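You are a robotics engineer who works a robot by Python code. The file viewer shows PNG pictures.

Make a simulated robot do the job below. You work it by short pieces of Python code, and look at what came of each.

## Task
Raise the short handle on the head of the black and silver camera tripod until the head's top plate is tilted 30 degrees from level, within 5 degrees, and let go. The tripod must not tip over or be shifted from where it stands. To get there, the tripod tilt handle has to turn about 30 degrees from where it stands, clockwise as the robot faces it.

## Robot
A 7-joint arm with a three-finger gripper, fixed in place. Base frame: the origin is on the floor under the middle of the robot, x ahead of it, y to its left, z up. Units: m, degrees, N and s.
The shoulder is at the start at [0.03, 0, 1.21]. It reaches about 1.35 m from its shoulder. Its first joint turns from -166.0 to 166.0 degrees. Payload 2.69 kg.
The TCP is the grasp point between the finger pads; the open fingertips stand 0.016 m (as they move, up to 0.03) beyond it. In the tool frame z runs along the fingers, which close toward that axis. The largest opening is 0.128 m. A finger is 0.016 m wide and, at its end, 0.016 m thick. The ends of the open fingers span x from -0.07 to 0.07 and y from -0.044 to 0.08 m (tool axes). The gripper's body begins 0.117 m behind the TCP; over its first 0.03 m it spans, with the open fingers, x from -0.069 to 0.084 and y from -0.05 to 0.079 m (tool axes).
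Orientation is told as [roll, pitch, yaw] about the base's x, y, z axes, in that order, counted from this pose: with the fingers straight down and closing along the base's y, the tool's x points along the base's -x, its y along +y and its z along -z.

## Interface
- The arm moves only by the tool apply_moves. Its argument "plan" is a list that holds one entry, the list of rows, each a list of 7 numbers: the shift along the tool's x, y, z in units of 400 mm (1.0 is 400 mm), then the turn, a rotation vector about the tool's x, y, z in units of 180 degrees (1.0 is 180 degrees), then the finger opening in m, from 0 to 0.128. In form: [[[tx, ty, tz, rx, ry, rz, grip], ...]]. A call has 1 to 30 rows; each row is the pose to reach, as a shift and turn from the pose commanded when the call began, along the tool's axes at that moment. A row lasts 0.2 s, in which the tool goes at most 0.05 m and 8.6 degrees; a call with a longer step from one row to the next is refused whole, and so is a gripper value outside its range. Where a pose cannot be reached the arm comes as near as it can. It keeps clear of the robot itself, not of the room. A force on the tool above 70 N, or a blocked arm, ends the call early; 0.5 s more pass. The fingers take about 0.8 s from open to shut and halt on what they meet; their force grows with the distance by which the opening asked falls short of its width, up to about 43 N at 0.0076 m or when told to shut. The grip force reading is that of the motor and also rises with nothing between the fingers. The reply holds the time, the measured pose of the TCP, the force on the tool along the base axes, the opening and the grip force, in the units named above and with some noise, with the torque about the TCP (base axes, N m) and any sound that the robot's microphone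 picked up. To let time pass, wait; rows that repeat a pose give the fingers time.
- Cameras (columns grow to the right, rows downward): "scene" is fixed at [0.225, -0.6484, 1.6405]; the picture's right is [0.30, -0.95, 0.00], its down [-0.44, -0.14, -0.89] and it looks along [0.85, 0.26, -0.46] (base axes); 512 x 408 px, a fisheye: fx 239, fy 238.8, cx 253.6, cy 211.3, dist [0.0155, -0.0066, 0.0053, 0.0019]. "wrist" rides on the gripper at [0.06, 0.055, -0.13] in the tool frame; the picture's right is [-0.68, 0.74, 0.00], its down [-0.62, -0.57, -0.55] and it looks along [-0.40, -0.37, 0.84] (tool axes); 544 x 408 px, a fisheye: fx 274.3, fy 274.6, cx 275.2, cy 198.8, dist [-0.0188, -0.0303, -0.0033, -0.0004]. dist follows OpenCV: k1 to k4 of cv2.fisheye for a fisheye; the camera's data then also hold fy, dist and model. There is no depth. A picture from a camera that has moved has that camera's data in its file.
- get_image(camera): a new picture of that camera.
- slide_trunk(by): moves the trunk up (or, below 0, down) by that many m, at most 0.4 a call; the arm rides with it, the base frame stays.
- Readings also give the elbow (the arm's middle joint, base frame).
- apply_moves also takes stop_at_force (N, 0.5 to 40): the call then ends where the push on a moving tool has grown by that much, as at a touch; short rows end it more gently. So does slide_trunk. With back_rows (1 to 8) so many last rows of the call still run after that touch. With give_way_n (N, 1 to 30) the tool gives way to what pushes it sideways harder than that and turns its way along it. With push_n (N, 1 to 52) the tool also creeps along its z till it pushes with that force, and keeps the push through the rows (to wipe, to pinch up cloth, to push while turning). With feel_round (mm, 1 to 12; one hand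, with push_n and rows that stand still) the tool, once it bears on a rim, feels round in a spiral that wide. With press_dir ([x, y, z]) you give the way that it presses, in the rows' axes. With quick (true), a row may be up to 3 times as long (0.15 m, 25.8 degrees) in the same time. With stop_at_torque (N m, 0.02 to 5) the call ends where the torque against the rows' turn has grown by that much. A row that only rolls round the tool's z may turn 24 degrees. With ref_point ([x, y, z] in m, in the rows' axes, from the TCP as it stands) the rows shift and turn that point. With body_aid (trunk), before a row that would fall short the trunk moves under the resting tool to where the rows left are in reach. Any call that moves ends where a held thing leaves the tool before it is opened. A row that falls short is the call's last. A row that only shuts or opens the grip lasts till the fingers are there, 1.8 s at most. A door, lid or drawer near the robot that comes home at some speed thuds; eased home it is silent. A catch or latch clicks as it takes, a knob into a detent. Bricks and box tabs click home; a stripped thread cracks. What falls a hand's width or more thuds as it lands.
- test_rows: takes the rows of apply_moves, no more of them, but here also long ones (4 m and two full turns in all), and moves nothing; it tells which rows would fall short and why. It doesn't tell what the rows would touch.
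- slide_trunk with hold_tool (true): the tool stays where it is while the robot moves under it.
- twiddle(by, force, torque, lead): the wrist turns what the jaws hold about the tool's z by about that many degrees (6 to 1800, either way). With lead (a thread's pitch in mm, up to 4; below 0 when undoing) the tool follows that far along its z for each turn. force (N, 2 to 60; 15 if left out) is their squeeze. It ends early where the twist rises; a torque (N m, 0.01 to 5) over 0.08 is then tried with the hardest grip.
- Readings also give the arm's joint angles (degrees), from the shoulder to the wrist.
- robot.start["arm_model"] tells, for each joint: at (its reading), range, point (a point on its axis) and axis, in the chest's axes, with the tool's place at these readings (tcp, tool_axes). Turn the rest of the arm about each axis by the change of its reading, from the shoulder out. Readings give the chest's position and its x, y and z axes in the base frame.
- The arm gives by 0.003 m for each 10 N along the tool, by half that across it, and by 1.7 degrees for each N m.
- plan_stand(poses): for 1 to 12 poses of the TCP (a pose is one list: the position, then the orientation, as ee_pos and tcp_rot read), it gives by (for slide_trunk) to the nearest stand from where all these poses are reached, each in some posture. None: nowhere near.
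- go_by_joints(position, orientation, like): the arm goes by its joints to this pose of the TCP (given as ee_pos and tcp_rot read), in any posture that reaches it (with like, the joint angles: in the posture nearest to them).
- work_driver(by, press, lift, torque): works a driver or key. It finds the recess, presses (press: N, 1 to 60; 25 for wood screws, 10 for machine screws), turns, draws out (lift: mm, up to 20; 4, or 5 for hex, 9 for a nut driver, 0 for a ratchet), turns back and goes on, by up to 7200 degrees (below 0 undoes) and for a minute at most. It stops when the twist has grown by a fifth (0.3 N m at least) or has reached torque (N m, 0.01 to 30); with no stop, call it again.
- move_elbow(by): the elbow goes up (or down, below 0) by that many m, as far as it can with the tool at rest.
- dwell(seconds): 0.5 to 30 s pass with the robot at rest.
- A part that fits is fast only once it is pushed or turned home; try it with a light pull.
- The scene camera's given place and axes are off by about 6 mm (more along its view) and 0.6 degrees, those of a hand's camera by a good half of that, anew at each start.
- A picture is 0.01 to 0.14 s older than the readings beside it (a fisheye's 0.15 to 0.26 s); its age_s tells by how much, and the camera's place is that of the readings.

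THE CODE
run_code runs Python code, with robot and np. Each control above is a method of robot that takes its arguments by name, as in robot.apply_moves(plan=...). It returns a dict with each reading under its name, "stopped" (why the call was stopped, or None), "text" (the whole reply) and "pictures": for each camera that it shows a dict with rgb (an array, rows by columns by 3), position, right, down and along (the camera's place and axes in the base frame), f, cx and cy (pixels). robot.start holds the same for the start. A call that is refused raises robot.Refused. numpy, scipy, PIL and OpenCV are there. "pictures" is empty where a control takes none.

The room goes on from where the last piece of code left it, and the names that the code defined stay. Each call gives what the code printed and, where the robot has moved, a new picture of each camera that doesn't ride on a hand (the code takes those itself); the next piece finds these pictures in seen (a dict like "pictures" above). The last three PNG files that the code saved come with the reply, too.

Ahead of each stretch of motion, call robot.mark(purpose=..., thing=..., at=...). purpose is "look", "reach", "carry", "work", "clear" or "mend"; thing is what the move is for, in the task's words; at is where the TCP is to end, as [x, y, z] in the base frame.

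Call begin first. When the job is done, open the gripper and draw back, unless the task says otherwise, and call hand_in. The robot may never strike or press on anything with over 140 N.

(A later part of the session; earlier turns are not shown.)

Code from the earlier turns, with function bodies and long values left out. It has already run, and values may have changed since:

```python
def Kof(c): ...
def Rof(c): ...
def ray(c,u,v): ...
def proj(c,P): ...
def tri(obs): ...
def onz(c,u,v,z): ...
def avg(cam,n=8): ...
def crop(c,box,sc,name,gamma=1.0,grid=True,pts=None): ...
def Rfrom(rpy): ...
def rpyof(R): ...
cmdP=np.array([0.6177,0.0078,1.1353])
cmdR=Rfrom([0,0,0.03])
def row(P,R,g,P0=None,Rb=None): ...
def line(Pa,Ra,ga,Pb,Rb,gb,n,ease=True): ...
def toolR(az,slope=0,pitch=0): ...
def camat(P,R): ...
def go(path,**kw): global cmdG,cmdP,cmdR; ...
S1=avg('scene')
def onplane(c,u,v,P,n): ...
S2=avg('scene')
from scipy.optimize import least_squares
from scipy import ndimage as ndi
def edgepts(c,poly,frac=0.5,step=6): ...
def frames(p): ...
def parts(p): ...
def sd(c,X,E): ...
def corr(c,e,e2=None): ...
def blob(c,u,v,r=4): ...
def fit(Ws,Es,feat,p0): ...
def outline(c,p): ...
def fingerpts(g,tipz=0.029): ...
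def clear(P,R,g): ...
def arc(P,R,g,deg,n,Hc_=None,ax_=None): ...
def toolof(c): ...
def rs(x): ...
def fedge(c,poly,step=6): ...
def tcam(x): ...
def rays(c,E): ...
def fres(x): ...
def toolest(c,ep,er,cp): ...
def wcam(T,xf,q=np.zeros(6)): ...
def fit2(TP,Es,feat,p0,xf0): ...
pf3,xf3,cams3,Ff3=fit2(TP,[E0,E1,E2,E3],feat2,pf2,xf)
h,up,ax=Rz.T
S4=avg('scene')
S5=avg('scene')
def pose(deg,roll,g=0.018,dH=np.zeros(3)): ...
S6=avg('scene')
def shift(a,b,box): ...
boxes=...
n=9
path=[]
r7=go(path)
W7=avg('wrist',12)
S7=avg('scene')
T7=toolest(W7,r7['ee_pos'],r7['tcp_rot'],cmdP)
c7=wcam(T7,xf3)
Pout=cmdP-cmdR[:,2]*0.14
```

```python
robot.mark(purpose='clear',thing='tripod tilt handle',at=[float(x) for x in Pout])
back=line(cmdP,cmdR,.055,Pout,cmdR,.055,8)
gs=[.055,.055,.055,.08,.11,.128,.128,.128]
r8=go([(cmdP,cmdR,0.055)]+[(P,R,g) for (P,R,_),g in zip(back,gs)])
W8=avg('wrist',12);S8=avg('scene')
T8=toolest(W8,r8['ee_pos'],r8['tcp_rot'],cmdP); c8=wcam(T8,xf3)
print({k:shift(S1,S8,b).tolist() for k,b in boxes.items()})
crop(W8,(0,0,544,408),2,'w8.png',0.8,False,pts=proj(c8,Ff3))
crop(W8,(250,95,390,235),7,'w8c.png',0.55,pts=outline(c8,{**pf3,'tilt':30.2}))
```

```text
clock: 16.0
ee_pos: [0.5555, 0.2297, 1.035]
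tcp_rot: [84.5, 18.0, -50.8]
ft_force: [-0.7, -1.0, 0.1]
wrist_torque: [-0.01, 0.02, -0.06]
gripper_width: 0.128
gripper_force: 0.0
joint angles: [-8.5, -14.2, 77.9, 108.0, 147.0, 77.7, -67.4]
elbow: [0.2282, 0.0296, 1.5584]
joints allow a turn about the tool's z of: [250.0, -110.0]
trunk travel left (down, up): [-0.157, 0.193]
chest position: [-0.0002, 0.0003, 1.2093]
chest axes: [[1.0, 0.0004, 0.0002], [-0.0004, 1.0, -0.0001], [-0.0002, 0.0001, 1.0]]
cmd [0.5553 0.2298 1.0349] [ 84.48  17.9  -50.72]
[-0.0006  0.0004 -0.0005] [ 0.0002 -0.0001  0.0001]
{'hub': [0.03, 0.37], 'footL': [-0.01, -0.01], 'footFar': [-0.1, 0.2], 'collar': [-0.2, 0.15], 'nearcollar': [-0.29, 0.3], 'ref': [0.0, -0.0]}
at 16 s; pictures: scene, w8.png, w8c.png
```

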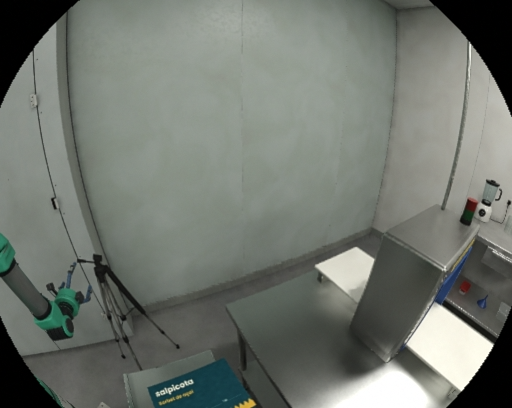

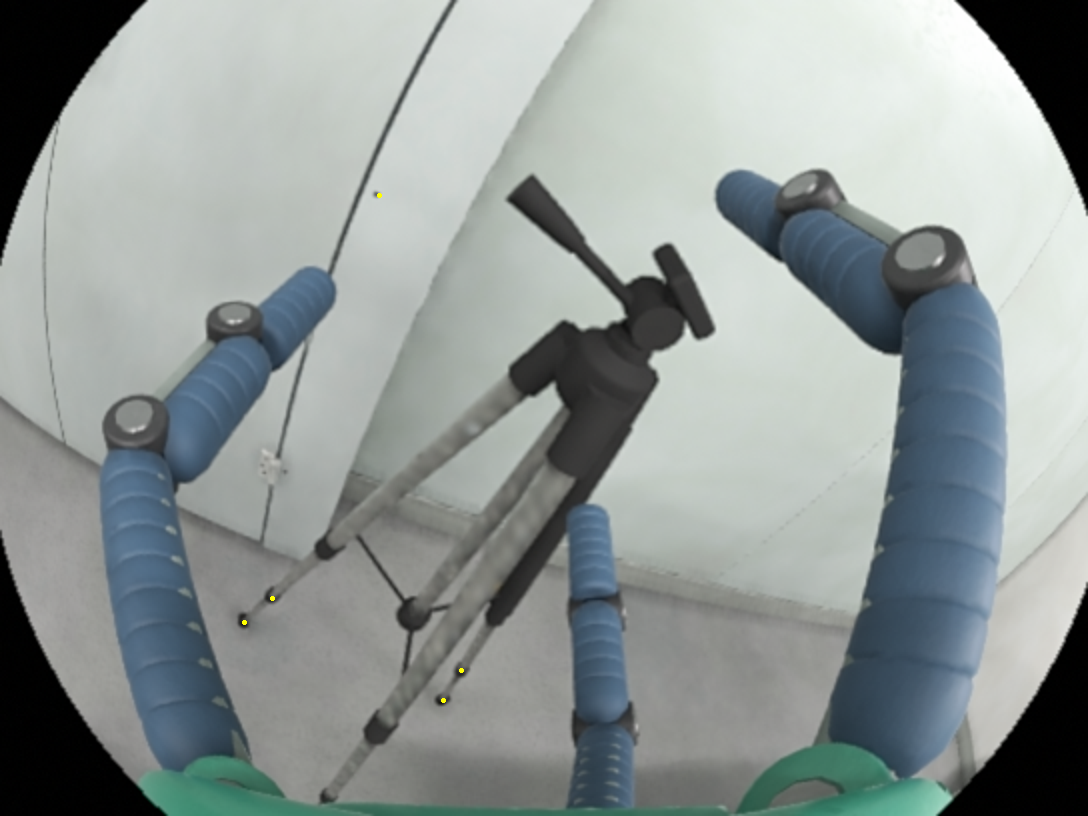

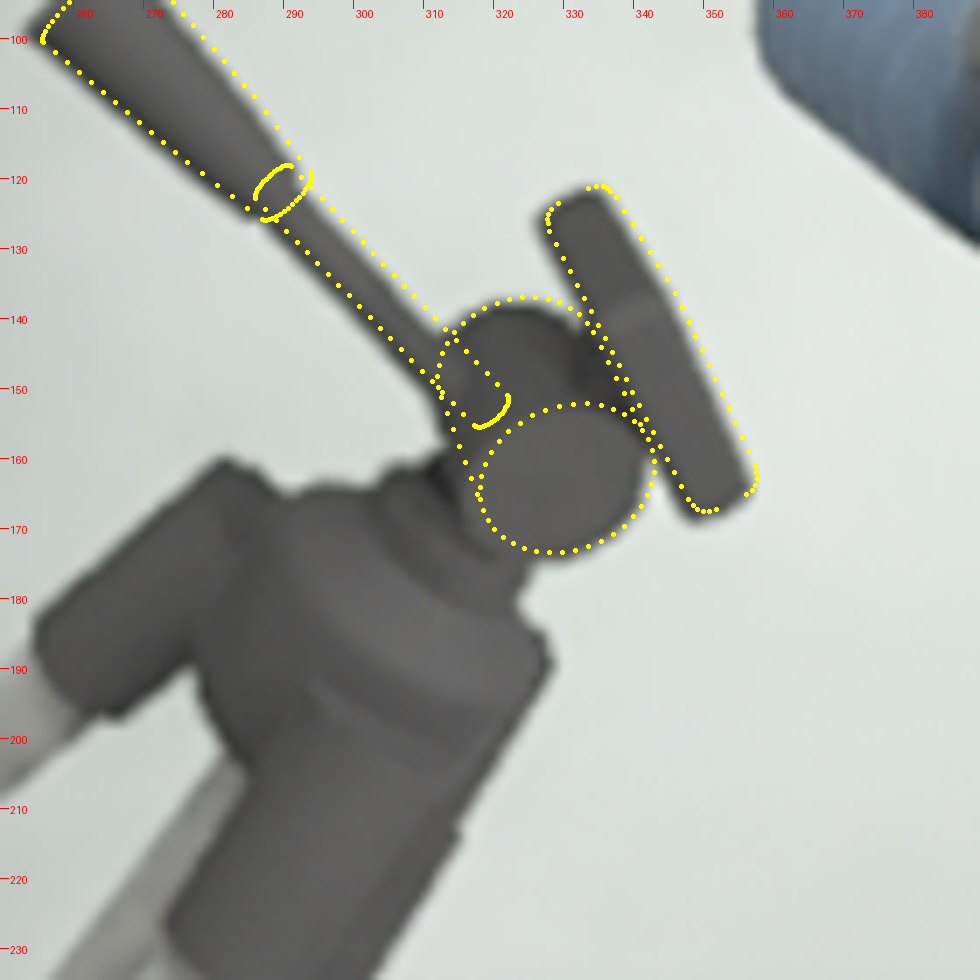

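```python
import time
def meas(W):
    E=edgepts(W,[(248,99),(265,82),(340,116),(363,165),(348,175),(328,178),(327,165),(313,152),(306,150),(283,131)])
    def f(x):
        p={**pf3,'tilt':x[0],'Hx':pf3['Hx']+x[1]*.001,'Hy':pf3['Hy']+x[2]*.001,'Hz':pf3['Hz']+x[3]*.001}
        return np.concatenate([(np.min([sd(c8,X,E) for X in parts(p)[0]],0)-.4)/.6,x[1:]/1.5])
    s=least_squares(f,[30,0,0,0],loss='soft_l1'); return s.x,s.cost,len(E)
print(meas(W8)); time.sleep(2.5); W9=avg('wrist',6); print(meas(W9))
```

```text
(array([30.8744, -5.3913, -0.8405, -0.2722]), np.float64(10.25035639033171), 257)
(array([30.8662, -5.4306, -0.8831, -0.2394]), np.float64(10.568956621491623), 258)
at 16 s; pictures: none, as the robot has not moved
```

Request:
hand_in()

```text
Handed in.
```

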